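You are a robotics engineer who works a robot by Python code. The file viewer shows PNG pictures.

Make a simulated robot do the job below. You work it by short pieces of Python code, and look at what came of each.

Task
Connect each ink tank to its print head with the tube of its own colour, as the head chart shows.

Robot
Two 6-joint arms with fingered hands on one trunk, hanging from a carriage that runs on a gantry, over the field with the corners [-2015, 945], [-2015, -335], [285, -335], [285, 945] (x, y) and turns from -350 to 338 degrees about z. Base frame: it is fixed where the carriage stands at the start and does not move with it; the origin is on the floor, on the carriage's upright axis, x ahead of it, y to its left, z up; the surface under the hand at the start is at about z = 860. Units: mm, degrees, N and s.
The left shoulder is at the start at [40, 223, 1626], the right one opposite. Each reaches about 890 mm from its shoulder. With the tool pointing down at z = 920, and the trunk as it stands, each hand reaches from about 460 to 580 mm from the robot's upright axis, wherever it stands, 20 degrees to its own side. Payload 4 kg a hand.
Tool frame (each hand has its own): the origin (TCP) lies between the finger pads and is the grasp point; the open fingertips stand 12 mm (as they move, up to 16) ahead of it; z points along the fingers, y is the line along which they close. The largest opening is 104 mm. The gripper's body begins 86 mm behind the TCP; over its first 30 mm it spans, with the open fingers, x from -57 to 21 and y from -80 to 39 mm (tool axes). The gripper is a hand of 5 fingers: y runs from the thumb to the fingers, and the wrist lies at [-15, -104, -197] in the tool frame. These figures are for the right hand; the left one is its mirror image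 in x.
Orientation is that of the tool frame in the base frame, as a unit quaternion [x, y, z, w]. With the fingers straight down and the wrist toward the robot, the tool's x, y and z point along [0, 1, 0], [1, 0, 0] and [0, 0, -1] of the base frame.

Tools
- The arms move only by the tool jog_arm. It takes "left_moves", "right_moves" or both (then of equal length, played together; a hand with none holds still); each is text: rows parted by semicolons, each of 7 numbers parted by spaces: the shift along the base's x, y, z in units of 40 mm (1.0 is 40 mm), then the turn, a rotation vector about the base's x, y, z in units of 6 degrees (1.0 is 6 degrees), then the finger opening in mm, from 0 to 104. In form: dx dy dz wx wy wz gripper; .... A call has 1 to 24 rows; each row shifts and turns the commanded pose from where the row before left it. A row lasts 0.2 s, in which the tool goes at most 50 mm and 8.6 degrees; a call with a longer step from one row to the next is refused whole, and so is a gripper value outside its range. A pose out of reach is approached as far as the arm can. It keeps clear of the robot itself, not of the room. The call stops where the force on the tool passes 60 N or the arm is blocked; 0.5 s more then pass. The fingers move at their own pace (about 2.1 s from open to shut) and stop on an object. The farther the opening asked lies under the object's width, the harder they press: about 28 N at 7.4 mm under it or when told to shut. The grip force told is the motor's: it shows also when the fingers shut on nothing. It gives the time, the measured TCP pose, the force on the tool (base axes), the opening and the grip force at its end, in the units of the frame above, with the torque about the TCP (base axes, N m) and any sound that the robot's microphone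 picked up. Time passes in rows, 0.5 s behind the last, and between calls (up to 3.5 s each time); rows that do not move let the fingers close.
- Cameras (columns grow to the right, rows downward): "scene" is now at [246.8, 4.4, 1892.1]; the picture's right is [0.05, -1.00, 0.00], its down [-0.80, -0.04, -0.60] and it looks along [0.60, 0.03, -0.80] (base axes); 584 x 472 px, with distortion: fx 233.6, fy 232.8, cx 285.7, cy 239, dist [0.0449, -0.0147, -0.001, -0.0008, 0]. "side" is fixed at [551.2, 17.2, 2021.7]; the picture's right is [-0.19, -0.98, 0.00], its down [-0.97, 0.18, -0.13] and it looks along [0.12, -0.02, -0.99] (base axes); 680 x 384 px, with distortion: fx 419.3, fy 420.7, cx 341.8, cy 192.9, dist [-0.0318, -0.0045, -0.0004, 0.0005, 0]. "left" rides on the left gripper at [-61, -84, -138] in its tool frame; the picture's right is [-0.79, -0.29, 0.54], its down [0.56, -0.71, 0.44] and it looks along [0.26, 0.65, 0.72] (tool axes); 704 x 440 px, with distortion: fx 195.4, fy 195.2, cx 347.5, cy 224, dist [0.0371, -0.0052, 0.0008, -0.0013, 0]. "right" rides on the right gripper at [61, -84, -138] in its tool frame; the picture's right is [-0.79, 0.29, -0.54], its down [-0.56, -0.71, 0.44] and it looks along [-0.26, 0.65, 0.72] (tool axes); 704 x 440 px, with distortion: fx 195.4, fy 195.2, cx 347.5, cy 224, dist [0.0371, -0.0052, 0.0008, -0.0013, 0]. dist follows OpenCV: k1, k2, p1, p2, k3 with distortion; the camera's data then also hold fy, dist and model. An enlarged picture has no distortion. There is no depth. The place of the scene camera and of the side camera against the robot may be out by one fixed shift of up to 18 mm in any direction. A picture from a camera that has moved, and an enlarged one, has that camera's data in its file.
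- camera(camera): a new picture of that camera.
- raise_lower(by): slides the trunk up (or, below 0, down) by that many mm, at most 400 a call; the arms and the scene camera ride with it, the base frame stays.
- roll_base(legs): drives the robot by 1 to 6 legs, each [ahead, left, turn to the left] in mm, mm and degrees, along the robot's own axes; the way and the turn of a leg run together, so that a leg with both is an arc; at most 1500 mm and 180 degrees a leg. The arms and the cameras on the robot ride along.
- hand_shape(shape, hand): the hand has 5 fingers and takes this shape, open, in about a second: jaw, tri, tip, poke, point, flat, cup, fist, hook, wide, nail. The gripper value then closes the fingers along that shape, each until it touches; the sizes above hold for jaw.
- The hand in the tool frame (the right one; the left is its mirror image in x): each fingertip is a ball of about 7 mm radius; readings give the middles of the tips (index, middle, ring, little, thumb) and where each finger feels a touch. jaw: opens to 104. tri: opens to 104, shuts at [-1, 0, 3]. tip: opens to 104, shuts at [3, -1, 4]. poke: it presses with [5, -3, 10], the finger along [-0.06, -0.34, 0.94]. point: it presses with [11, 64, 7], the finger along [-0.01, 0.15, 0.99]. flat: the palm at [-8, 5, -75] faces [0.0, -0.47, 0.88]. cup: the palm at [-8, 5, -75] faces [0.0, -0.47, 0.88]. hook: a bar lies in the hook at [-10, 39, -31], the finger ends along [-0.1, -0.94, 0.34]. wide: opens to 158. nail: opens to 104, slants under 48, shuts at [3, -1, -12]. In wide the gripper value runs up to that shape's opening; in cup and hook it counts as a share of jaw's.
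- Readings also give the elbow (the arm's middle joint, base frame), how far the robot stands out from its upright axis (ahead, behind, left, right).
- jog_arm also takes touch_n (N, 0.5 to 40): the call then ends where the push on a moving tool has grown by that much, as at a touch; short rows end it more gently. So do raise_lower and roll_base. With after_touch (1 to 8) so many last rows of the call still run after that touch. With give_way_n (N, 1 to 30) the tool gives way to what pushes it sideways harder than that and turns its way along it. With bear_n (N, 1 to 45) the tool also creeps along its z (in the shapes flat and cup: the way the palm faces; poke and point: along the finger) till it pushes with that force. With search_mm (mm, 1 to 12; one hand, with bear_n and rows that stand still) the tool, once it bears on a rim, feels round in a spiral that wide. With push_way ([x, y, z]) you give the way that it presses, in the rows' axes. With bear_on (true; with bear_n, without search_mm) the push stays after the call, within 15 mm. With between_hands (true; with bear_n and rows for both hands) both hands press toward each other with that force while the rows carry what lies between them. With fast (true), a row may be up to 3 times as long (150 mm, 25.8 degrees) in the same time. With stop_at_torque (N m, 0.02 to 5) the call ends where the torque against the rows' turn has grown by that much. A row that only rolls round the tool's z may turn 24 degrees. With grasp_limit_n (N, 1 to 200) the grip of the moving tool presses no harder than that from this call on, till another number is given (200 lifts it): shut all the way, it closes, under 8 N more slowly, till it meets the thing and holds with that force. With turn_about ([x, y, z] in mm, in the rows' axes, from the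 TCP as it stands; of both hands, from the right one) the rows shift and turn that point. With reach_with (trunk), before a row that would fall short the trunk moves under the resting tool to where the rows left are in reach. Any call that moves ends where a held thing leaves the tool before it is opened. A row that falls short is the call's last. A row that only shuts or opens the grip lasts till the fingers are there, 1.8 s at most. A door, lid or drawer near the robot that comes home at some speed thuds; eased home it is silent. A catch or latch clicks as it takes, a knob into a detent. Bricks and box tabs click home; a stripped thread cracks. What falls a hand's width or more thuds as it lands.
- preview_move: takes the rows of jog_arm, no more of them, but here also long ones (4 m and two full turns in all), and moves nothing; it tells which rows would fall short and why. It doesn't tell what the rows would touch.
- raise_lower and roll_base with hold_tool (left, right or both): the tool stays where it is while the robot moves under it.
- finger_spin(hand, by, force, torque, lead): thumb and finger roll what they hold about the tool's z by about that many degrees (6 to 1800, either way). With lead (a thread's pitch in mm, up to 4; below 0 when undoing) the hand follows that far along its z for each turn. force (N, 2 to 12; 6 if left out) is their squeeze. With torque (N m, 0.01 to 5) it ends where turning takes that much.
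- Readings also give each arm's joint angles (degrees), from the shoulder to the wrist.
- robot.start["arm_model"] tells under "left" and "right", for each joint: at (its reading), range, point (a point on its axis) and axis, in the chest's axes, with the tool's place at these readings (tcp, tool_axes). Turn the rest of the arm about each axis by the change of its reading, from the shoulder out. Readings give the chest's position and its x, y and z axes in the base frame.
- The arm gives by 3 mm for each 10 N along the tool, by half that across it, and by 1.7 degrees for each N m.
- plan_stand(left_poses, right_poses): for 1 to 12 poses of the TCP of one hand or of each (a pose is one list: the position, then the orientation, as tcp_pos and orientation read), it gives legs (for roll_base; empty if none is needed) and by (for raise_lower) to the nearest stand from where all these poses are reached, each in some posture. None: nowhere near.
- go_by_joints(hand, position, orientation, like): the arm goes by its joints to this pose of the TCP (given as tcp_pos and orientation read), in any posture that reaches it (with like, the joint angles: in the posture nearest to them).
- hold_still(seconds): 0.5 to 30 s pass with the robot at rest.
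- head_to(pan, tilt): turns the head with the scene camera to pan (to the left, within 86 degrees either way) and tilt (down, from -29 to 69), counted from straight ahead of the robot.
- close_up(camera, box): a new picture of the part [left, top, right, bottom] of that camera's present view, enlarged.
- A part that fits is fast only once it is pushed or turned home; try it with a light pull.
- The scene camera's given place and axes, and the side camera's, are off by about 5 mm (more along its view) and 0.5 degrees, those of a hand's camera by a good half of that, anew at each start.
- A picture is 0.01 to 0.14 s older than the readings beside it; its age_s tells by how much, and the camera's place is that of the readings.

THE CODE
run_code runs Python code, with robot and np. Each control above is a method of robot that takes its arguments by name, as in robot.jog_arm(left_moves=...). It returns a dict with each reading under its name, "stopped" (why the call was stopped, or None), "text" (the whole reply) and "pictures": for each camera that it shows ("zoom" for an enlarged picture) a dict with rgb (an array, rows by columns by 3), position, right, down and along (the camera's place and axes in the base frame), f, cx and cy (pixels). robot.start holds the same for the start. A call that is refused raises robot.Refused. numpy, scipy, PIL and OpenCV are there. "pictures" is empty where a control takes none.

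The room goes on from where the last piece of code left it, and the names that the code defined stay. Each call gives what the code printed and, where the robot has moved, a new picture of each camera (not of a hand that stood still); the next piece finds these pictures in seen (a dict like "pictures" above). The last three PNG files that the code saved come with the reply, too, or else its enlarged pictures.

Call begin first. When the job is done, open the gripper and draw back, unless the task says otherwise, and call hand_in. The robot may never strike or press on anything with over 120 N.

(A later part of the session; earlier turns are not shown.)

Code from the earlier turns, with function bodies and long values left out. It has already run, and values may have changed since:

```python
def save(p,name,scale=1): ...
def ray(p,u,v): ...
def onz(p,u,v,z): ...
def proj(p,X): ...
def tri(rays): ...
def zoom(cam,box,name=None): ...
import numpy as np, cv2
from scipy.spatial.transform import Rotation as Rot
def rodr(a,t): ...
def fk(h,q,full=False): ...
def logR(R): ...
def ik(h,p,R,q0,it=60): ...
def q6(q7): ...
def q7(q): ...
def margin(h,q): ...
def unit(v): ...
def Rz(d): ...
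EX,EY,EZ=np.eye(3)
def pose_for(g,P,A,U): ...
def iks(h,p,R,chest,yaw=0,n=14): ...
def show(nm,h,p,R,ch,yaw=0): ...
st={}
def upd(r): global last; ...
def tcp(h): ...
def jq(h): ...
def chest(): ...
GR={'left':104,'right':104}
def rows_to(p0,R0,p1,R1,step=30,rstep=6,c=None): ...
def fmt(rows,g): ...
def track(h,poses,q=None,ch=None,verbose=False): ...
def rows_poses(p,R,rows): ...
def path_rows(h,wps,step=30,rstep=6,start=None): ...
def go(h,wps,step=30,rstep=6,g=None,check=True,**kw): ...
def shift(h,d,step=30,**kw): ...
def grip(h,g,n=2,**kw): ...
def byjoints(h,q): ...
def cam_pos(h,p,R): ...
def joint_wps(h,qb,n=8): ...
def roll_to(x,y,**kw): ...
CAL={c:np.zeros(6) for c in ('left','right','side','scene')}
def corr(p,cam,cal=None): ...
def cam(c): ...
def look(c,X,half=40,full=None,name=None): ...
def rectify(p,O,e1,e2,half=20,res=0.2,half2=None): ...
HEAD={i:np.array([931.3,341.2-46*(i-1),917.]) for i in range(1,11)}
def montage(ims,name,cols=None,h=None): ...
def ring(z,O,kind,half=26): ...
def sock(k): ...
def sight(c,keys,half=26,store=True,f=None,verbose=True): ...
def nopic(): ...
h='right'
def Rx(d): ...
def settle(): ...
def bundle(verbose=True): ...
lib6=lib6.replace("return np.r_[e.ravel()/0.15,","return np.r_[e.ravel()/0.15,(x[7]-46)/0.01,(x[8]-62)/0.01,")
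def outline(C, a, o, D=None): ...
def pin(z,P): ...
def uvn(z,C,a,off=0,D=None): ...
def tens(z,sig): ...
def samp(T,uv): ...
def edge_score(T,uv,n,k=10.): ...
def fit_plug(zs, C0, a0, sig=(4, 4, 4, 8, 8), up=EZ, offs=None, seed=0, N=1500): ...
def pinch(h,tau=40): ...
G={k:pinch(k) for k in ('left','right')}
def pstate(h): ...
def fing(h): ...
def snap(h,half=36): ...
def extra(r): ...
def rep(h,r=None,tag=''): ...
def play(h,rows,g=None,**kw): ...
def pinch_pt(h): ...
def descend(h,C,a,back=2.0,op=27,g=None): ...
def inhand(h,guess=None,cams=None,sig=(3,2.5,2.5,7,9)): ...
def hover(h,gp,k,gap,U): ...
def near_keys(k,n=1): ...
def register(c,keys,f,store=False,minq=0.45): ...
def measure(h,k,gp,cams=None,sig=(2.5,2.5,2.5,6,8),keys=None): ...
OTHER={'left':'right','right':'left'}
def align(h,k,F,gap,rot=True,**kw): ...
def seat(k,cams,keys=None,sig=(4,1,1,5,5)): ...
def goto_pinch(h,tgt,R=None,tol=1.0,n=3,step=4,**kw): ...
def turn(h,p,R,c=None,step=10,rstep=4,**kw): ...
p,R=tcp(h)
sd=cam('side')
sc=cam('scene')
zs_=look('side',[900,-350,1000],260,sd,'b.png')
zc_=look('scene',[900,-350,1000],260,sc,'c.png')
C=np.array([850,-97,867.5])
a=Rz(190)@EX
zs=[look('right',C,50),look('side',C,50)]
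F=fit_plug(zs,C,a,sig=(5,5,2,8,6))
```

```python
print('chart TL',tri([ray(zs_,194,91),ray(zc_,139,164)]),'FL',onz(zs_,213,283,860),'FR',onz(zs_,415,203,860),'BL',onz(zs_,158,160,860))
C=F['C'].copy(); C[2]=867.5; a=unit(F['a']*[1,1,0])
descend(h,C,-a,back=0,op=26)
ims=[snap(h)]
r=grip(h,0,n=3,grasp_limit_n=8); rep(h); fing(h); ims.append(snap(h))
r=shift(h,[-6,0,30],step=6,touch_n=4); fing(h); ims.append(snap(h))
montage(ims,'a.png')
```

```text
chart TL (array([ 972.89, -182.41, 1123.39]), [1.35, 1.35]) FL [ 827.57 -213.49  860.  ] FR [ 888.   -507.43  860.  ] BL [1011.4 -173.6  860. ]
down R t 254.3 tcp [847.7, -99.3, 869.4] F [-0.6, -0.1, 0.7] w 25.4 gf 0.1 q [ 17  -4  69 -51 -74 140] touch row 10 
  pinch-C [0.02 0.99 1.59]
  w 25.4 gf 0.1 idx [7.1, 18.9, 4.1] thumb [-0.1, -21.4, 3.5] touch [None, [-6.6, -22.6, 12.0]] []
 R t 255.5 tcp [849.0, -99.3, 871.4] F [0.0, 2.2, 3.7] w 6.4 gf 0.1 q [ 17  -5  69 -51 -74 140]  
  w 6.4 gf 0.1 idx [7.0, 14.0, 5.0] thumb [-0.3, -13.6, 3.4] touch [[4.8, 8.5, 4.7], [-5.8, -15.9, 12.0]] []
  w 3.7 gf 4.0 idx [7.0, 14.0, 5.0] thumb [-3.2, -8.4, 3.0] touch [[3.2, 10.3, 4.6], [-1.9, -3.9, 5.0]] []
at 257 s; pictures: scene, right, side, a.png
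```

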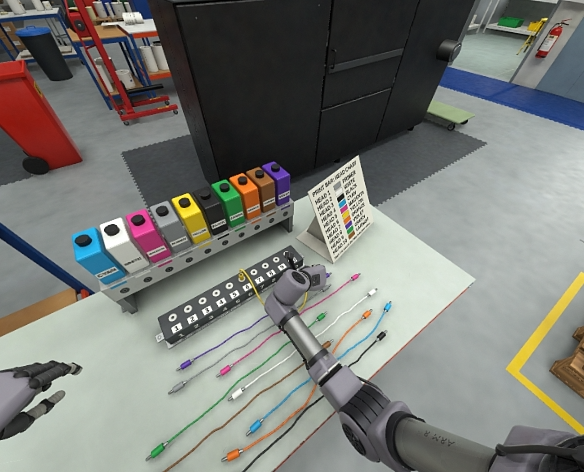

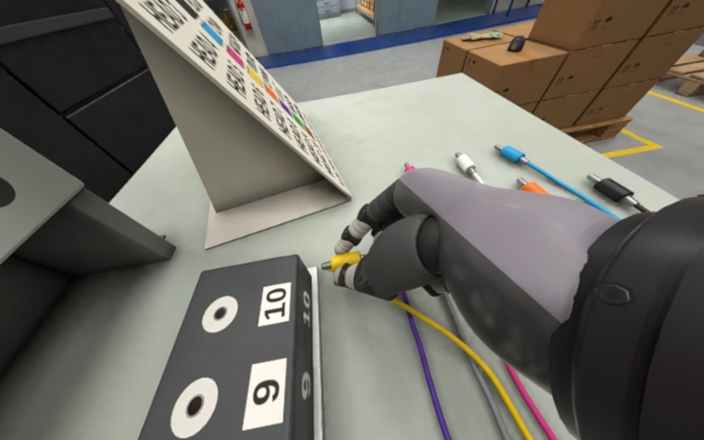

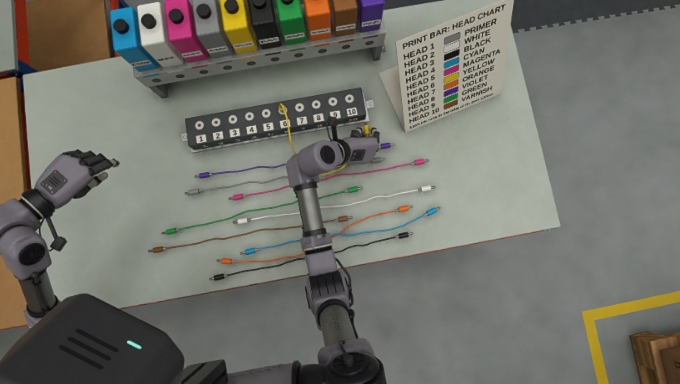

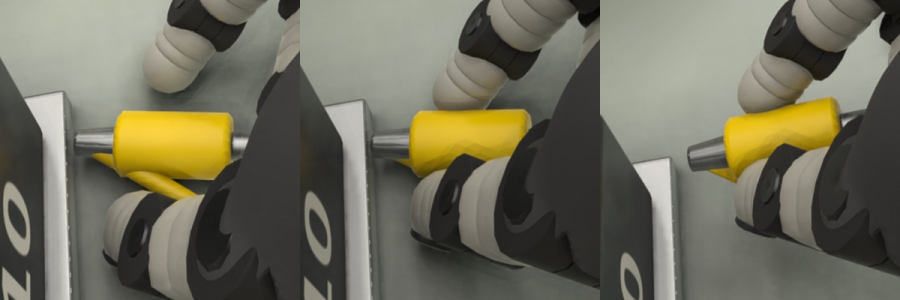

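```python
grip(h,0,n=2); fing(h)
go(h,[pose_for(G[h],[820,-100,950],Rz(-13)@EX,EZ),pose_for(G[h],[760,-140,950],Rz(40)@EX,EZ),pose_for(G[h],[697,-180,930],Rz(90)@EX,EZ)],step=12,rstep=4); rep(h); fing(h); ims=[snap(h)]
go(h,[pose_for(G[h],[697,-180,890],Rz(90)@EX,EZ)],step=10); ims.append(snap(h))
r=shift(h,[0,0,-24],step=2.5,touch_n=2); rep(h); print(pinch_pt(h))
grip(h,24,n=3); ims.append(snap(h))
shift(h,[0,0,15],step=4); shift(h,[0,-40,70],step=15)
montage(ims,'a.png'); look('side',[740,-120,880],150,name='b.png');
```

```text
w 3.7 gf 3.0 idx [7.0, 14.0, 5.0] thumb [-3.2, -8.4, 3.0] touch [[4.0, 9.8, 5.3], [-1.6, -3.3, 4.7]] []
 R t 265.2 tcp [697.3, -186.1, 932.1] F [-1.4, 0.0, 0.3] w 0.7 gf 4.2 q [-25  72 102 101 -27  15]  
  w 0.7 gf 4.2 idx [7.0, 14.0, 5.0] thumb [-3.2, -8.4, 3.0] touch [[4.2, 10.5, 6.3], [-2.5, -3.1, 5.9]] []
 R t 268.6 tcp [696.4, -185.8, 874.9] F [-0.4, 0.0, 1.7] w 0.9 gf 4.0 q [-17  56  94  91 -38  10] touch row 8  
[ 696.46 -180.71  874.6 ]
at 273 s; pictures: scene, right, side, a.png, b.png
```

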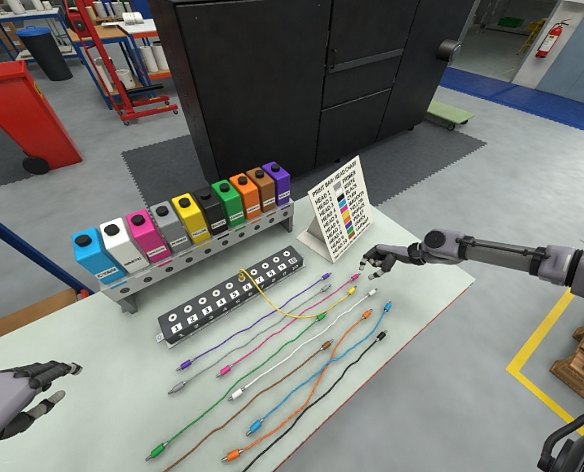

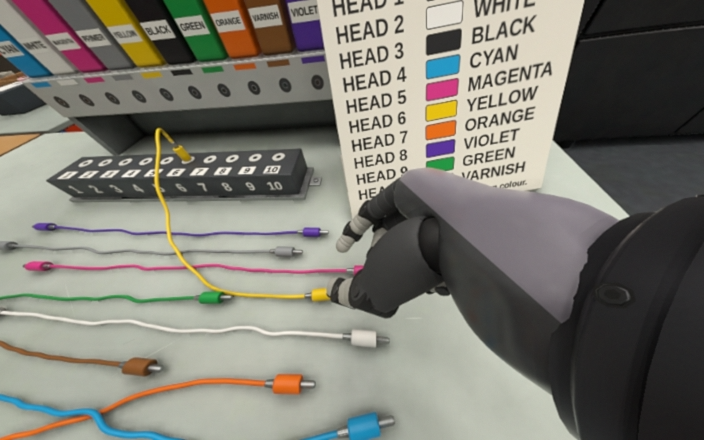

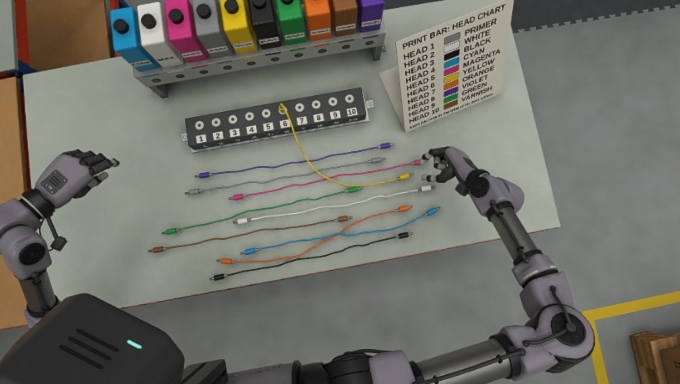

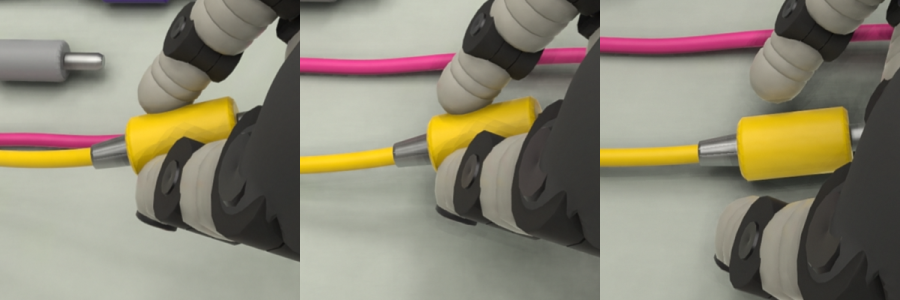

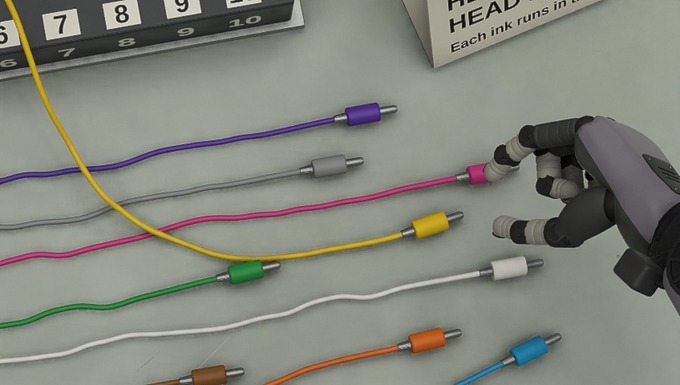

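```python
lib10=r'''
OBSQ=np.array([14,33,126,67,-71,-27.])
def to_obs(h,q=None):
    q=OBSQ if q is None else q
    wps=joint_wps(h,q,8); zmin=min(w[0][2] for w in wps); assert zmin>=min(tcp(h)[0][2],1050)-15,zmin
    go(h,wps,step=40,rstep=8); rep(h,tag='obs')
def head(pan,tilt): upd(robot.head_to(pan=pan,tilt=tilt))
def view_plug(h,C,a,cams=None,sig=(4,4,1,6,1.5),up=85,backoff=50):
    a=unit(a*np.array([1,1,0])); go(h,[pose_for(G[h],C-backoff*a+[0,0,up],a,EZ)],step=35,rstep=7)
    return find_plug(C,a,cams or [h,'scene'],sig)
def find_plug(C,a,cams,sig=(4,4,1,6,1.5)):
    zs=[look(c,C,42) for c in cams]; F=fit_plug(zs,C,a,sig=sig); F['zs']=zs
    print('plug',F['C'],'dir %.1f'%np.degrees(np.arctan2(F['a'][1],F['a'][0])),'pitch %.1f'%np.degrees(np.arcsin(F['a'][2])),'score',F['score'],'off',F['x'][5:]); return F
def grab(h,C,a,back=2.0,op=26,force=10):
    descend(h,C,a,back=back,op=op); ims=[snap(h)]
    shift(h,[0,0,0.8],step=1)
    r=grip(h,0,n=3,grasp_limit_n=force); grip(h,0,n=3); fing(h); ims.append(snap(h))
    shift(h,[0,0,20],step=5); fing(h); ims.append(snap(h))
    return ims
'''
exec(lib10)
shift('right',[0,0,110]); to_obs('right')
roll_to(280,-325); head(30,55)
h='left'; GR[h]=26
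F=view_plug(h,np.array([697,-180,867.5]),-EY,sig=(6,6,1,10,1.5)); rep(h); montage(F['ims'],'a.png')
```

```text
[[-40. 101.  90. 164. -25. -33.]
 [-52. 117.  83. 164. -27. -58.]
 [-54. 124.  85. 164. -22. -56.]
 [-15.  89.  98. 130. -35.   4.]]
Traceback (most recent call last):
  File "code53", line 22, in <module>
    shift('right',[0,0,110]); to_obs('right')
    ~~~~~^^^^^^^^^^^^^^^^^^^
RuntimeError: path not reachable e=70.8
at 273 s; pictures: none, as the robot has not moved
```

```python
print(jq('right'))
for p,R in joint_wps('right',OBSQ,8): print(p.round(),cam_pos('right',p,R).round())
to_obs('right')
roll_to(280,-325); head(30,55)
h='left'; GR[h]=26
F=view_plug(h,np.array([697,-180,867.5]),-EY,sig=(6,6,1,10,1.5)); rep(h); montage(F['ims'],'a.png')
```

```text
[-29.1  84.5  96.2 129.  -25.3  -3.3]
[ 700. -182.  961.] [ 621. -221. 1110.]
[ 706. -141.  968.] [ 620. -190. 1110.]
[ 716. -103.  979.] [ 623. -160. 1113.]
[730. -68. 996.] [ 629. -130. 1121.]
[ 747.  -36. 1017.] [ 636. -102. 1132.]
[ 766.   -8. 1046.] [ 645.  -75. 1149.]
[ 786.   16. 1081.] [ 654.  -50. 1170.]
[ 803.   36. 1122.] [ 661.  -28. 1196.]
obs R t 276.9 tcp [802.0, 35.9, 1123.7] F [-0.7, -0.1, 0.4] w 23.2 gf 0.0 q [ 14  33 126  67 -71 -27]  
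rolled [274.1, -332.3, 1348.3] [273.4, -331.8, -0.7] None []
plug [ 703.64 -184.82  864.88] dir -82.2 pitch 1.6 score [0.61, 0.63] off [3.55 6.84]
 L t 285.1 tcp [695.4, -123.1, 951.8] F [-0.8, 0.7, 0.2] w 24.9 gf 0.1 q [-13  17 129  34 -70  40]
at 285 s; pictures: scene, right, left, side, a.png
```

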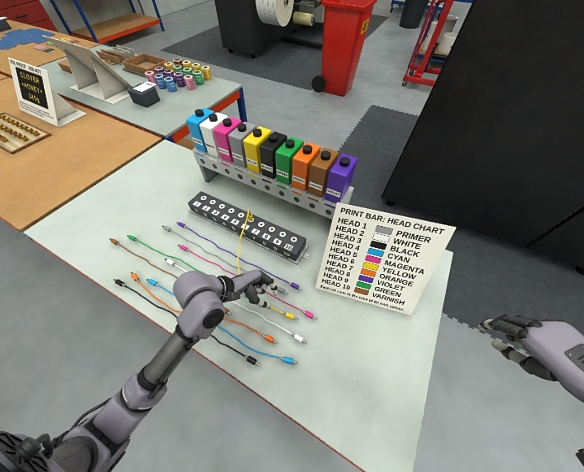

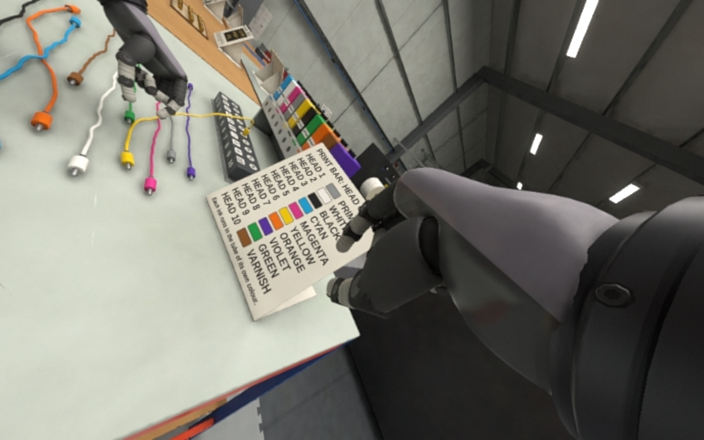

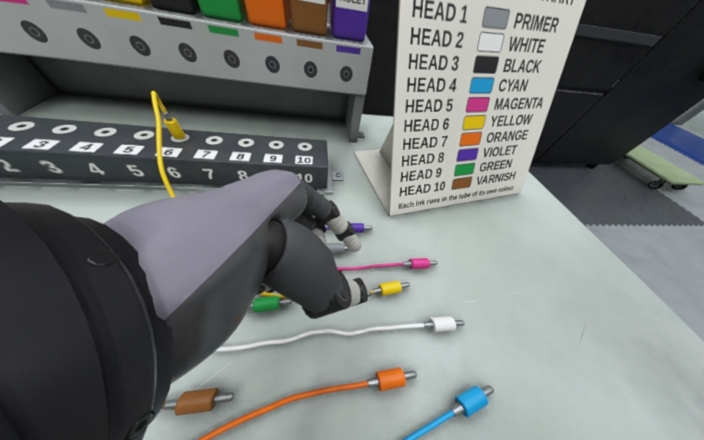

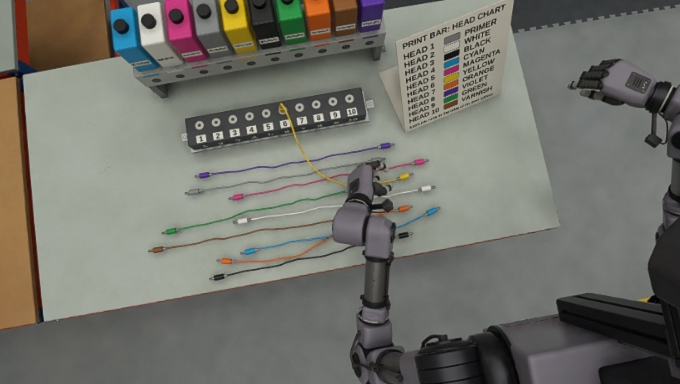

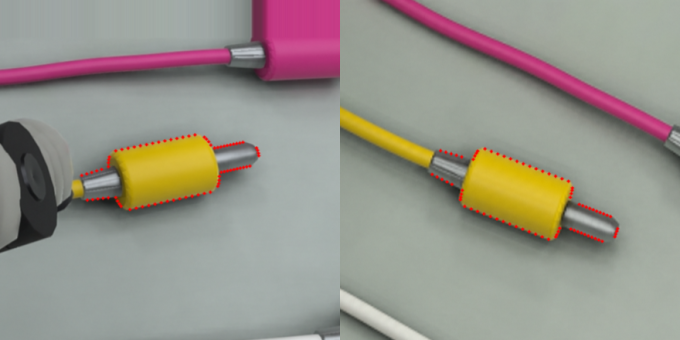

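```python
lib6=lib6.replace("o=pos+np.einsum('nij,nj->ni',Rc,c[:,:3])+v[:,:3]","o=pos+np.einsum('nij,nj->ni',Rc,c[:,:3])+v[:,:3]+(ci==3)[:,None]*x[-3:]").replace("V=np.r_[x[33:].reshape(-1,6)","V=np.r_[x[33:-3].reshape(-1,6)").replace("np.zeros(24+6*len(vids))","np.zeros(27+6*len(vids))").replace("(x[7]-46)/0.01,","x[-3:]/12,(x[7]-46)/0.01,").replace("[[12,12,12,.6,.6,.6]]*2","[[12,12,12,.6,.6,.6],[5,5,7,.6,.6,.6]]").replace("    for i in range(1,11):\n        HEAD","    SH[:]=x[-3:]\n    for i in range(1,11):\n        HEAD")
SH=np.zeros(3); exec(lib6)
def corr(p,cam,cal=None):
    x=CAL[cam] if cal is None else cal
    Rc=np.stack([p['right'],p['down'],p['along']],1).astype(float)
    U,_,Vt=np.linalg.svd(Rc); Rc=U@Vt
    R2=Rc@Rot.from_rotvec(np.radians(x[3:6])).as_matrix()
    q=dict(p); q['position']=np.array(p['position'],float)+Rc@x[:3]+(SH if cam=='scene' else 0); q['right'],q['down'],q['along']=R2.T
    q['raw']={k:v for k,v in p.items() if k!='rgb'}; q['cam']=cam
    return q
sub=['H1','H3','H5','H8','H10','T1','T3','T5','T7','T10']
print(sight('left',sub+['H9','T9'],verbose=False).keys()); print(sight('scene',sub,half=34,verbose=False).keys()); print(sight('right',['H1','H4','H8'],verbose=False).keys())
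go(h,[pose_for(G[h],[880,-60,1060],Rz(-20)@EX,EZ)]); print(sight('left',sub,verbose=False).keys())
go(h,[pose_for(G[h],[850,-20,1060],-EZ,Rz(200)@EX)]); print(sight('left',sub,verbose=False).keys())
head(0,55); print(sight('scene',sub,half=34,verbose=False).keys()); head(30,55)
bundle(); print(SH); nopic()
```

```text
dict_keys(['H3', 'H5', 'H8', 'H10', 'T3', 'T5', 'T7', 'T10', 'H9', 'T9'])
dict_keys(['H1', 'H3', 'H5', 'H8', 'H10', 'T1', 'T3', 'T5', 'T7', 'T10'])
dict_keys(['H1', 'H4', 'H8'])
!! L t 287.7 tcp [844.5, -71.1, 1043.3] F [0.0, 0.5, 0.4] w 24.9 gf 0.0 q [ 14 -11 111 -29 -80  78]  ["left hand out of reach, approached as far as the arm can: row 11 (row 11: the arm would meet the robot's body; short by 17.0 mm and 5.0 degrees)"]
dict_keys(['H1', 'H3', 'H10', 'T1', 'T3', 'T5', 'T7', 'T10'])
dict_keys(['H8', 'H10', 'T5', 'T7', 'T10'])
dict_keys(['H1', 'H3', 'H10', 'T1', 'T3', 'T5', 'T7', 'T10'])
sock [ 933.55  134.53  914.71 1045.37  134.48  989.5    -0.53   46.     62.  ]
{'left': array([-1.02, -1.65,  0.25, -0.24,  0.03, -0.07]), 'right': array([-2.05,  0.41,  2.9 ,  0.13,  0.16, -0.29]), 'side': array([-2.8 ,  7.33,  5.89, -0.03,  0.04, -0.34]), 'scene': array([-3.75, -0.2 ,  4.79, -0.16, -0.16, -0.12])}
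('right', 66.8, 0) [-0.78 -0.64  0.08 -0.01  0.07  0.03] rms 0.04 19
('left', 66.8, 19) [ 0.04 -0.04  0.11 -0.01 -0.01  0.  ] rms 0.0 1
('scene', 66.8, 20) [ 0.09 -0.03 -0.02 -0.    0.    0.  ] rms 0.02 13
('right', 71.4, 45) [-0.2   0.18  0.27 -0.12 -0.06 -0.01] rms 0.05 8
('right', 75.7, 53) [ 0.16 -0.4  -0.9  -0.04  0.01  0.01] rms 0.03 14
('right', 81.6, 67) [-0.68 -0.12 -0.77 -0.    0.1  -0.02] rms 0.03 7
('right', 86.2, 74) [-0.51  0.61  0.49  0.03 -0.07  0.03] rms 0.04 7
('right', 90.2, 81) [-0.88  0.24 -0.9   0.06 -0.02 -0.07] rms 0.04 11
('left', 159.8, 92) [ 0.46 -0.2   0.43  0.01 -0.04 -0.01] rms 0.03 8
('right', 159.8, 100) [ 0.95  0.52 -0.25 -0.08 -0.04  0.02] rms 0.04 6
('left', 285.1, 106) [ 0.71  0.22  0.24 -0.07  0.07  0.01] rms 0.05 10
('scene', 285.1, 116) [-0.04  0.09 -0.05  0.    0.01  0.  ] rms 0.02 10
('right', 285.1, 126) [-0.26  0.31  0.06 -0.    0.02  0.  ] rms 0.03 3
('left', 287.7, 129) [ 0.22 -1.79  0.85  0.05 -0.02  0.01] rms 0.05 8
('left', 293.6, 137) [ 0.85  0.5   0.19  0.04 -0.02  0.04] rms 0.03 5
('scene', 294.9, 142) [-0.06 -0.04  0.02  0.    0.    0.  ] rms 0.01 8
side rms 0.044050994238645384
[-3.12  6.17 -9.08]
at 296 s; pictures: scene, left, side, n.png
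```

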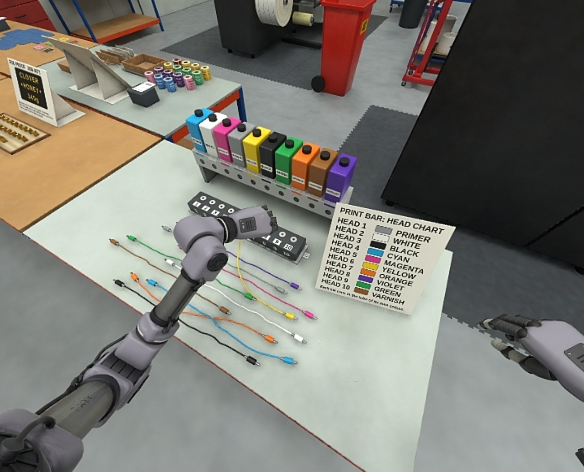

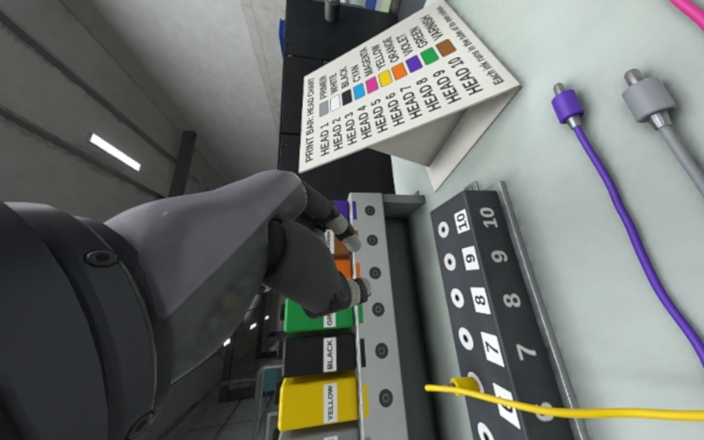

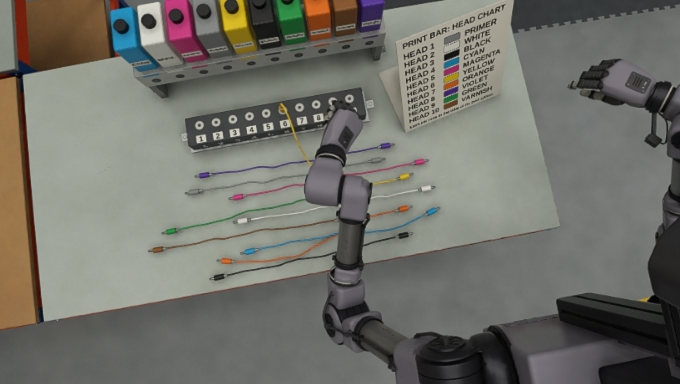

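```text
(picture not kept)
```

```python
def sgn(h): return 1 if h=='right' else -1
def Utank(h,roll): return Rx(sgn(h)*roll)@EZ
def Uhead(h,phi): return Rz(phi if h=='right' else -phi)@EX
for off in (200,300,400,500):
  for roll in (0,20,40):
    out=[]
    for tau,gap in ((40,45),(40,15),(70,32)):
        p,R=pose_for(pinch('right',tau),[1045-gap,0,990],EX,Utank('right',roll)); q,e=ik('right',p-np.array([280,off,1348]),R,[45,0,60,-20,-80,120]); out.append(f'{q.round().astype(int)} {e:.0f}')
    print(off,roll,*out)
go(h,[pose_for(G[h],[760,-110,1020],-EY,EZ)])
F=view_plug(h,np.array([703,-184,867.5]),Rz(-82)@EX); ims=F['ims']
ims+=grab(h,F['C'],F['a'])
shift(h,[0,30,50],step=15); F=inhand(h); gp=F['g']; montage(ims+F['ims'],'a.png',4,h=260)
```

```text
200 0 [ 43 -18  45 -58 -75 136] 0 [ 52 -16  29 -57 -71 143] 0 [ 32 -16  47 -82 -52 171] 0
200 20 [ 43 -14  57 -35 -79 130] 0 [ 49 -13  44 -34 -74 133] 0 [ 32 -16  57 -57 -52 162] 0
200 40 [ 42  -8  65 -10 -84 129] 0 [ 48  -8  53  -9 -78 130] 0 [ 31 -14  66 -33 -57 157] 0
300 0 [ 41  -8  52 -49 -73 128] 0 [ 48  -8  39 -50 -69 133] 0 [ 30  -6  53 -70 -47 163] 0
300 20 [ 42  -4  60 -25 -79 123] 0 [ 49  -3  48 -25 -74 126] 0 [ 31  -6  63 -43 -51 154] 0
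300 40 [ 43   3  65   1 -84 124] 0 [ 49   3  52   0 -78 124] 0 [ 31  -3  70 -19 -58 151] 0
400 0 [ 42   2  53 -40 -69 122] 0 [ 49   2  39 -42 -64 127] 0 [ 31   4  53 -59 -42 159] 0
400 20 [ 43   7  58 -14 -76 118] 0 [ 51   6  44 -16 -69 120] 0 [ 31   5  62 -30 -48 148] 0
400 40 [ 46  14  57  11 -80 118] 0 [ 55  12  41   9 -73 116] 0 [ 32   9  68  -5 -56 146] 0
500 0 [ 45  11  45 -31 -62 119] 0 [ 54  11  27 -36 -54 124] 0 [ 34  13  46 -51 -34 159] 0
500 20 [ 49  17  46  -6 -68 112] 0 [ 60  15  24 -10 -57 113] 0 [ 35  15  55 -18 -42 143] 0
500 40 [ 56  22  35  17 -70 107] 0 [ 71  20   9  13 -57 104] 102 [ 36  19  58   8 -51 139] 0
plug [ 702.73 -183.75  866.83] dir -81.9 pitch 0.7 score [0.59, 0.61] off [0.93 0.18]
down L t 305.9 tcp [703.0, -176.9, 870.1] F [0.7, -0.1, 0.6] w 26.3 gf 0.1 q [-14  -5 117  17 -60  30] touch row 11 
  pinch-C [ 1.33 -0.17  3.01]
  w 26.3 gf 0.1 idx [-6.7, 18.6, 3.9] thumb [-0.1, -20.7, 2.9] touch [None, [6.0, -23.2, 11.6]] []
  w 4.5 gf 10.1 idx [-5.8, 7.1, 3.7] thumb [0.5, -14.9, 3.6] touch [[-4.3, 3.5, 5.3], [0.0, -10.8, 5.9]] []
  w 4.4 gf 4.6 idx [-5.6, 7.7, 4.7] thumb [0.3, -15.6, 3.7] touch [[-3.9, 3.6, 6.4], [-0.4, -9.9, 5.5]] []
inhand dC(a,lat,u) [ 3.76 -1.71 -5.79] yaw,pitch [-4.79  2.45] score [0.5, 0.48] off [-1.66 -1.  ]
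at 312 s; pictures: scene, left, side, a.png
```

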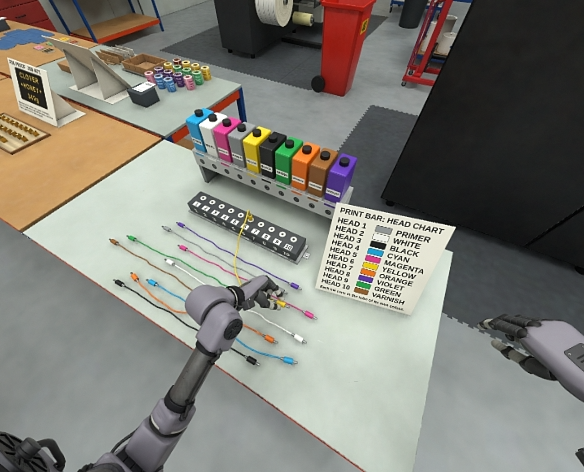

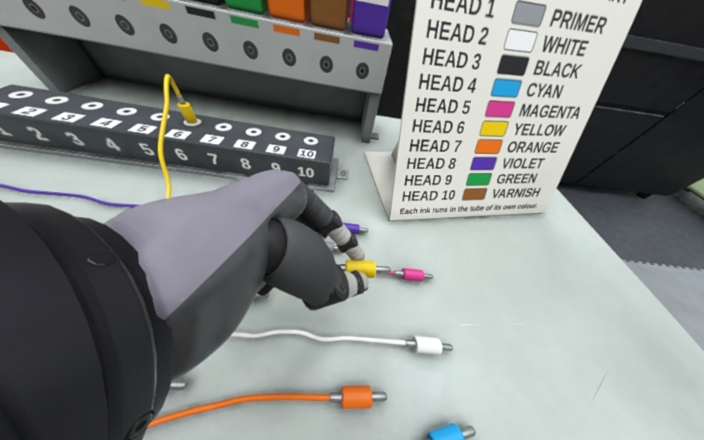

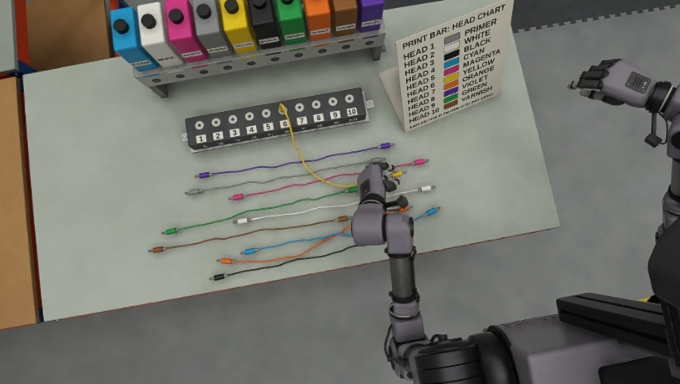

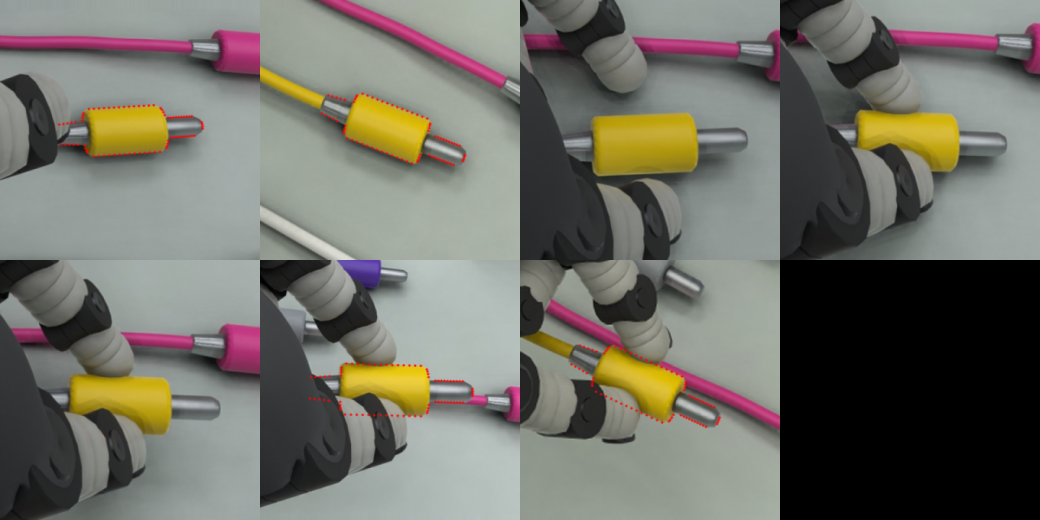

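```python
go(h,[pose_for(gp,[760,-100,1010],-EY,EZ)],step=15); fing(h)
roll_to(280,-225); fing(h)
U=Utank(h,20)
go(h,[pose_for(gp,[850,120,1050],Rz(-20)@EX,Utank(h,10)),pose_for(gp,[930,165,1040],EX,U),hover(h,gp,'T5',40,U)],step=15,rstep=4); fing(h)
go(h,[hover(h,gp,'T5',14,U)],step=5,touch_n=3); rep(h); fing(h)
F=measure(h,'T5',gp); montage(F['ims'],'a.png'); look('right',[930,140,950],170,name='b.png');
```

```text
w 4.3 gf 5.3 idx [-5.6, 7.7, 4.7] thumb [0.5, -15.2, 3.5] touch [[-4.1, 3.5, 5.3], [-1.4, -9.9, 4.6]] []
rolled [281.1, -224.0, 1348.5] [280.3, -222.7, -0.6] None []
  w 4.3 gf 4.3 idx [-5.6, 7.7, 4.7] thumb [0.5, -15.2, 3.5] touch [[-3.6, 2.2, 6.3], [-0.8, -10.4, 5.3]] []
  w 3.2 gf 3.9 idx [-5.6, 7.7, 4.7] thumb [-1.3, -14.4, 3.4] touch [[-3.6, 3.9, 5.9], [-1.2, -9.1, 6.2]] []
 L t 325.3 tcp [994.5, 167.2, 995.3] F [0.1, 0.1, 0.4] w 2.5 gf 3.9 q [ 46   6  54 -17 -81 121]  
  w 2.5 gf 3.9 idx [-5.6, 7.7, 4.7] thumb [-0.1, -14.6, 4.4] touch [[-3.5, 4.2, 6.6], [-0.8, -8.7, 6.1]] []
[('left', [1.2, -1.6, 1.4], ['T5', 'T4', 'T6']), ('right', [0.4, -0.3, -0.3], ['T5', 'T6'])]
meas lat [0.   0.66 2.06] gap 14.6 axis [1.   0.08 0.04] ang 5.0 score [0.39, 0.46] | inhand [ 3.43 -0.04 -5.8 ] [-1.58  6.53]
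at 325 s; pictures: scene, right, left, side, a.png, b.png
```

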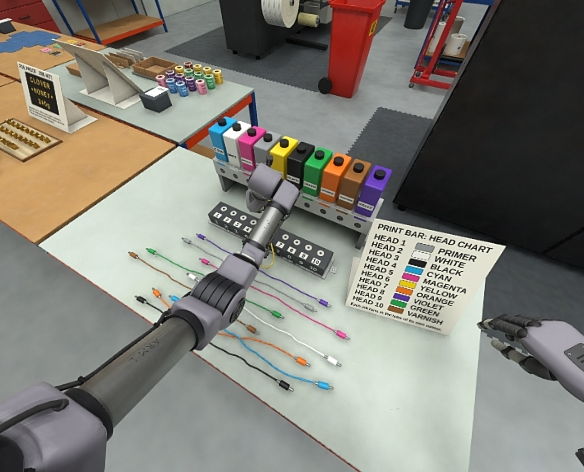

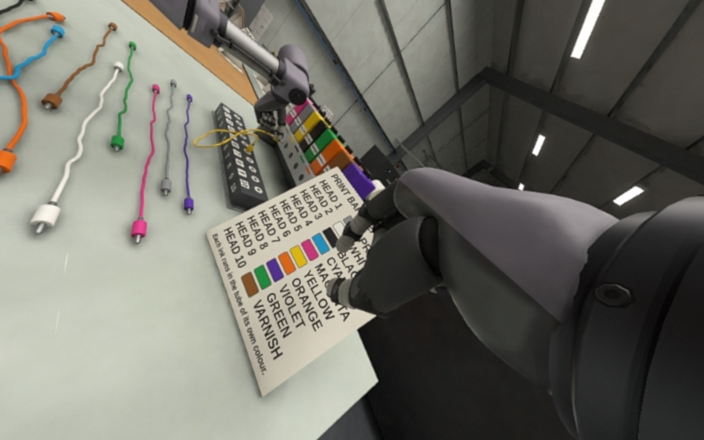

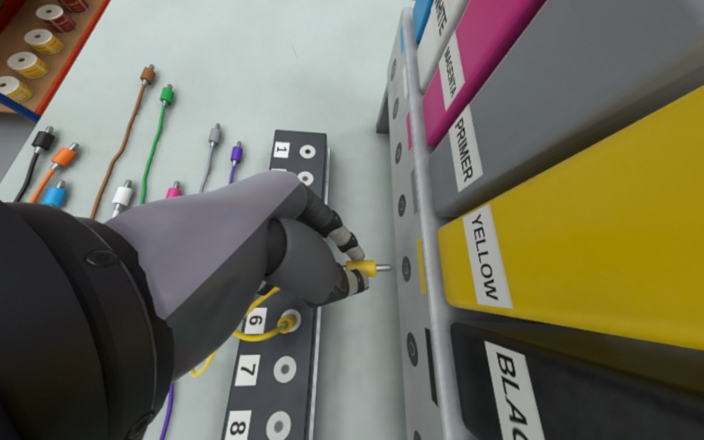

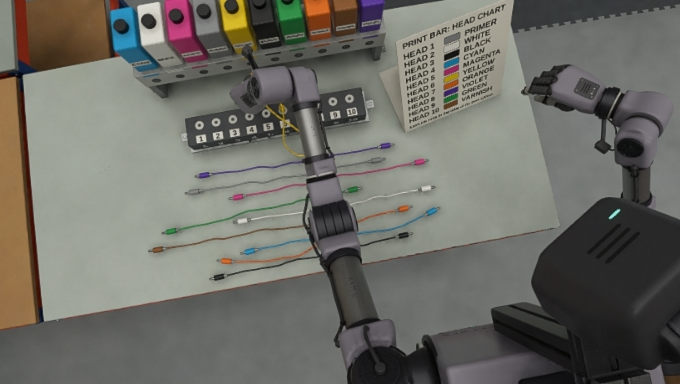

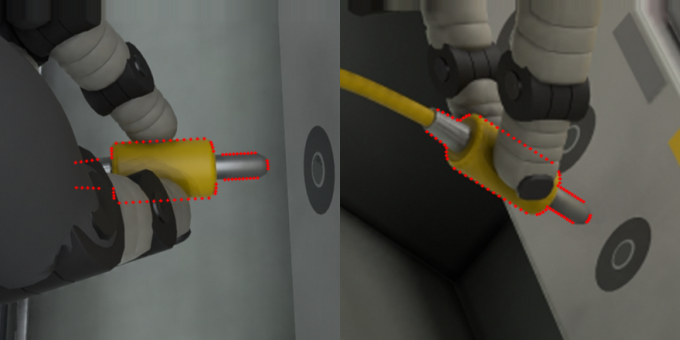

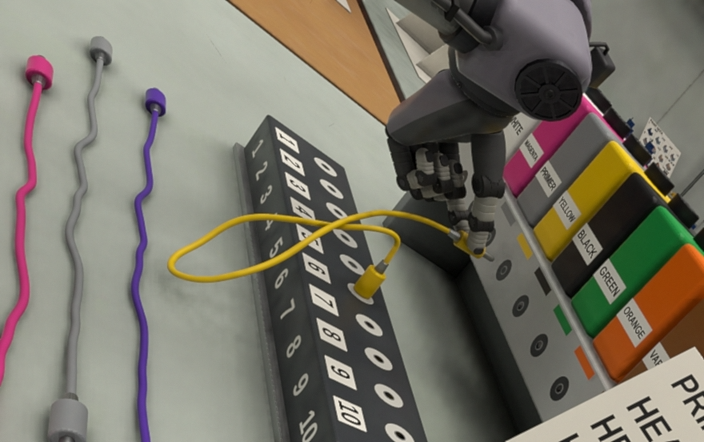

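```python
def axis_of(k): return -EZ if k[0]=='H' else EX
def slide_in(h,k,gap,fmax=4.5):
    A=axis_of(k); p0=tcp(h)[0]; ims=[]
    r=shift(h,A*(gap+4),step=1.5,touch_n=4); f=-np.array(st[h+'_force'])@A; rep(h,tag='in')
    for i in range(3):
        if r['stopped'] or f>fmax: break
        r=shift(h,A*3,step=1,touch_n=4); f=-np.array(st[h+'_force'])@A; rep(h,tag='in')
    print('  travel',tcp(h)[0]-p0,'depth~%.1f'%((tcp(h)[0]-p0)@A-gap)); fing(h)
def osnap(c,k,half=42,n=300):
    X=sock(k)-axis_of(k)*20; z=look(c,X,half); u=pin(z,X); r=int(min(215,z['f']*half/((X-z['position'])@z['along'])))
    return cv2.resize(cv2.getRectSubPix(z['rgb'],(2*r,2*r),(float(u[0]),float(u[1]))),(n,n),interpolation=cv2.INTER_AREA)
k='T5'
align(h,k,F,4); F=measure(h,k,F['g']); ims=F['ims']
if np.linalg.norm(F['lat'])>1.0 or F['ang']>3:
    align(h,k,F,3); F=measure(h,k,F['g']); ims=F['ims']
if np.linalg.norm(F['lat'])<1.3:
    slide_in(h,k,F['gap']); ims+=[osnap(h,k),osnap(OTHER[h],k)]
montage(ims,'a.png',4,h=260)
```

```text
[('left', [1.2, -0.9, -0.3], ['T5', 'T4', 'T6']), ('right', [0.3, -0.2, -0.3], ['T5', 'T6'])]
meas lat [ 0.    1.19 -0.59] gap 3.6 axis [ 1.    0.01 -0.  ] ang 0.6 score [0.4, 0.43] | inhand [ 3.49 -1.1  -3.94] [-1.39  6.4 ]
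[('left', [1.9, -0.1, 0.3], ['T5', 'T4', 'T6']), ('right', [0.3, -0.3, -0.4], ['T5', 'T6'])]
meas lat [ 0.   -0.03 -0.31] gap 3.3 axis [ 1. -0.  0.] ang 0.2 score [0.39, 0.43] | inhand [ 1.79 -1.53 -6.13] [-1.26  6.41]
in L t 328.5 tcp [1013.0, 169.3, 993.8] F [-1.4, 0.5, 0.3] w 2.5 gf 4.4 q [ 52   7  44 -16 -77 116]  
in L t 329.7 tcp [1015.7, 170.6, 993.9] F [-3.6, 0.9, -0.3] w 4.6 gf 10.4 q [ 53   6  42 -16 -76 116]  
in L t 330.6 tcp [1018.9, 170.5, 994.4] F [-3.0, 1.1, 0.2] w 4.3 gf 9.9 q [ 54   6  40 -16 -75 116]  
in L t 332.1 tcp [1019.7, 170.7, 994.6] F [-4.8, 1.2, 0.2] w 4.4 gf 9.7 q [ 54   6  40 -16 -75 116] touch row 3  
  travel [12.6  1.4 -0.5] depth~9.3
  w 4.4 gf 9.7 idx [-6.0, 6.7, 3.4] thumb [1.2, -14.1, 2.4] touch [[-4.1, 3.8, 5.2], [0.2, -9.4, 4.8]] []
at 332 s; pictures: scene, left, side, a.png
```

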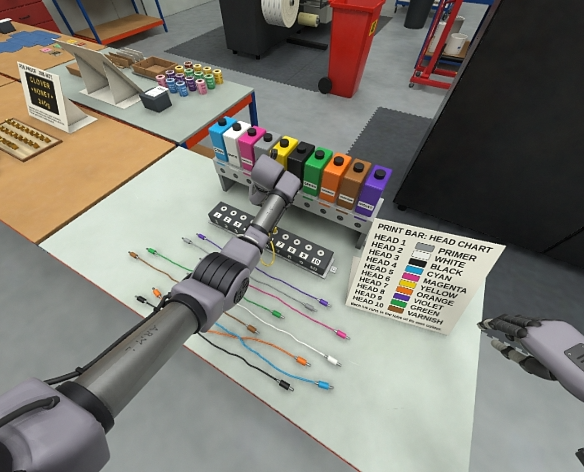

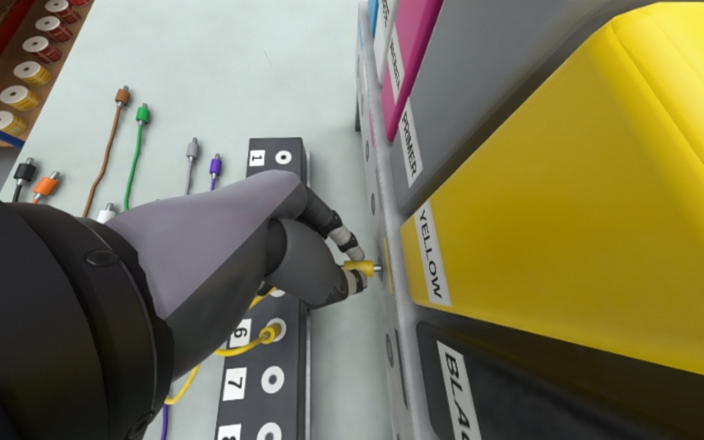

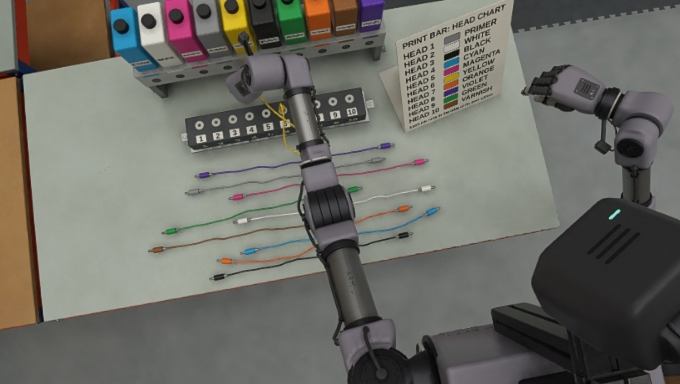

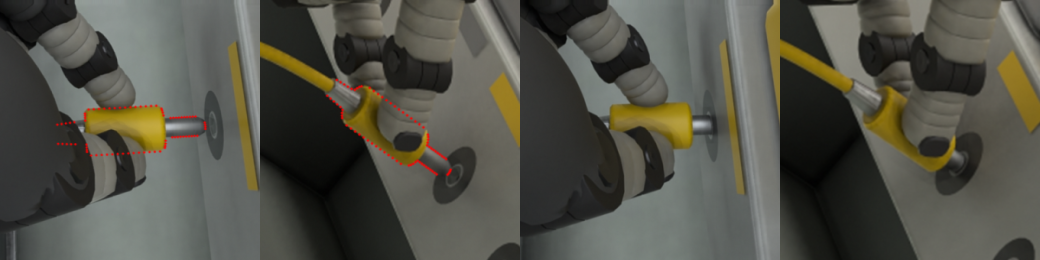

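```python
lib11=r'''
def heard(r): return [l for l in r['text'].split('\n') if l.startswith('heard')]
def release(h,k,op=24):
    A=axis_of(k)
    grip(h,op,n=3)
    shift(h,-A*12,step=3)
def press_pose(h,k,U,tau,rad,back):
    A=axis_of(k); g=pinch(h,tau); U=unit(U-A*(A@U))
    P=sock(k)-A*back+U*rad
    return P,pose_for(g,P,A,U)[1]
def press(h,k,U,tau=70,rad=8.5,ratio=0.22,fmax=25,gap=6.5,log=None,corr_=np.zeros(3)):
    A=axis_of(k); U=unit(U-A*(A@U)); T=np.cross(A,U)
    P,R=press_pose(h,k,U,tau,rad+9,gap+26+14); P=P+corr_
    turn(h,P-R@G[h][0],R,step=6,rstep=4)
    grip(h,0,n=3,grasp_limit_n=5); grip(h,0,n=2); fing(h)
    ft=np.array(st[h+'_fingertips']); mid=(ft[0]+ft[4])/2; dm=R@(mid-G[h][0]); dm-=A*(dm@A)
    P,R=press_pose(h,k,U,tau,rad,gap+26+12); P=P+corr_-dm
    e=goto_pinch(h,P,R,tol=1.0,step=3); print('  placed',e,'F',st[h+'_force'])
    if log is not None: log+=[osnap(h,k),osnap(OTHER[h],k)]
    p0=pinch_pt(h); ok=False; d=A*6
    for i in range(12):
        r=shift(h,d,step=1.2,touch_n=12); F=np.array(st[h+'_force']); fa=-F@A; fu=F@U; q=pinch_pt(h)-p0
        print('  press fa %.1f fu %.1f ft %.1f | adv %.1f u %.1f t %.1f'%(fa,fu,F@T,q@A,q@U,q@T),heard(r) or '',r['stopped'] and 'stop' or '')
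        if heard(r): ok=True; break
        if fa>fmax or q@A>19 or abs(F@T)>8 or q@U>6 or abs(q@T)>6: break
        d=A*3.0-U*np.clip(0.3*(ratio*max(fa,0)+0.3-fu)+0.35*max(0,q@U),-1.2,2.0)-T*np.clip(0.5*(q@T),-1.5,1.5)
    fing(h)
    if log is not None: log+=[osnap(h,k),osnap(OTHER[h],k)]
    return ok
def back_off(h,k,U):
    A=axis_of(k); U=unit(U-A*(A@U))
    shift(h,-A*16+U*5,step=3); shift(h,-A*6+U*14,step=4)
'''
exec(lib11)
r=shift(h,EX*2.5,step=1,touch_n=4); rep(h)
release(h,k); F=seat(k,[h,OTHER[h]]); log=F['ims']
ok=press(h,k,U,log=log); montage(log,'a.png',3,h=280)
```

```text
L t 333.0 tcp [1020.4, 169.4, 995.5] F [-8.5, 0.7, 0.8] w 4.4 gf 10.0 q [ 55   6  39 -16 -74 117]  
T5 shoulder gap 5.4 lat [ 0.   -0.05 -0.55] axis [1.   0.   0.02] [0.43, 0.37]
  w 0.2 gf 5.1 idx [-5.2, 5.0, 4.8] thumb [1.9, -1.5, 2.8] touch None 
  placed [-0.03 -0.84 -0.85] F [-0.8, 1.6, 1.2]
  press fa 1.6 fu 0.7 ft 0.5 | adv 6.3 u 0.6 t 0.1  
  press fa 1.7 fu 1.8 ft 1.1 | adv 7.3 u -0.6 t -0.6  
  press fa 7.8 fu 3.8 ft 2.8 | adv 9.9 u 0.0 t -1.0  
  press fa 11.0 fu 4.5 ft 2.7 | adv 10.2 u 0.3 t -0.8  
  press fa 17.2 fu 5.1 ft 3.5 | adv 11.3 u 1.2 t 0.1  
  press fa 20.4 fu 7.5 ft 4.8 | adv 12.1 u 0.7 t 1.4  
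  press fa 24.5 fu 8.2 ft 6.9 | adv 11.5 u 1.4 t -0.2  
  press fa 29.2 fu 9.8 ft 8.6 | adv 13.7 u 1.5 t -0.3  
  w 0.2 gf 4.5 idx [-6.0, 4.0, 4.0] thumb [4.0, -0.4, 2.0] touch [None, [5.1, 1.9, 5.6]] []
at 358 s; pictures: scene, left, side, a.png
```

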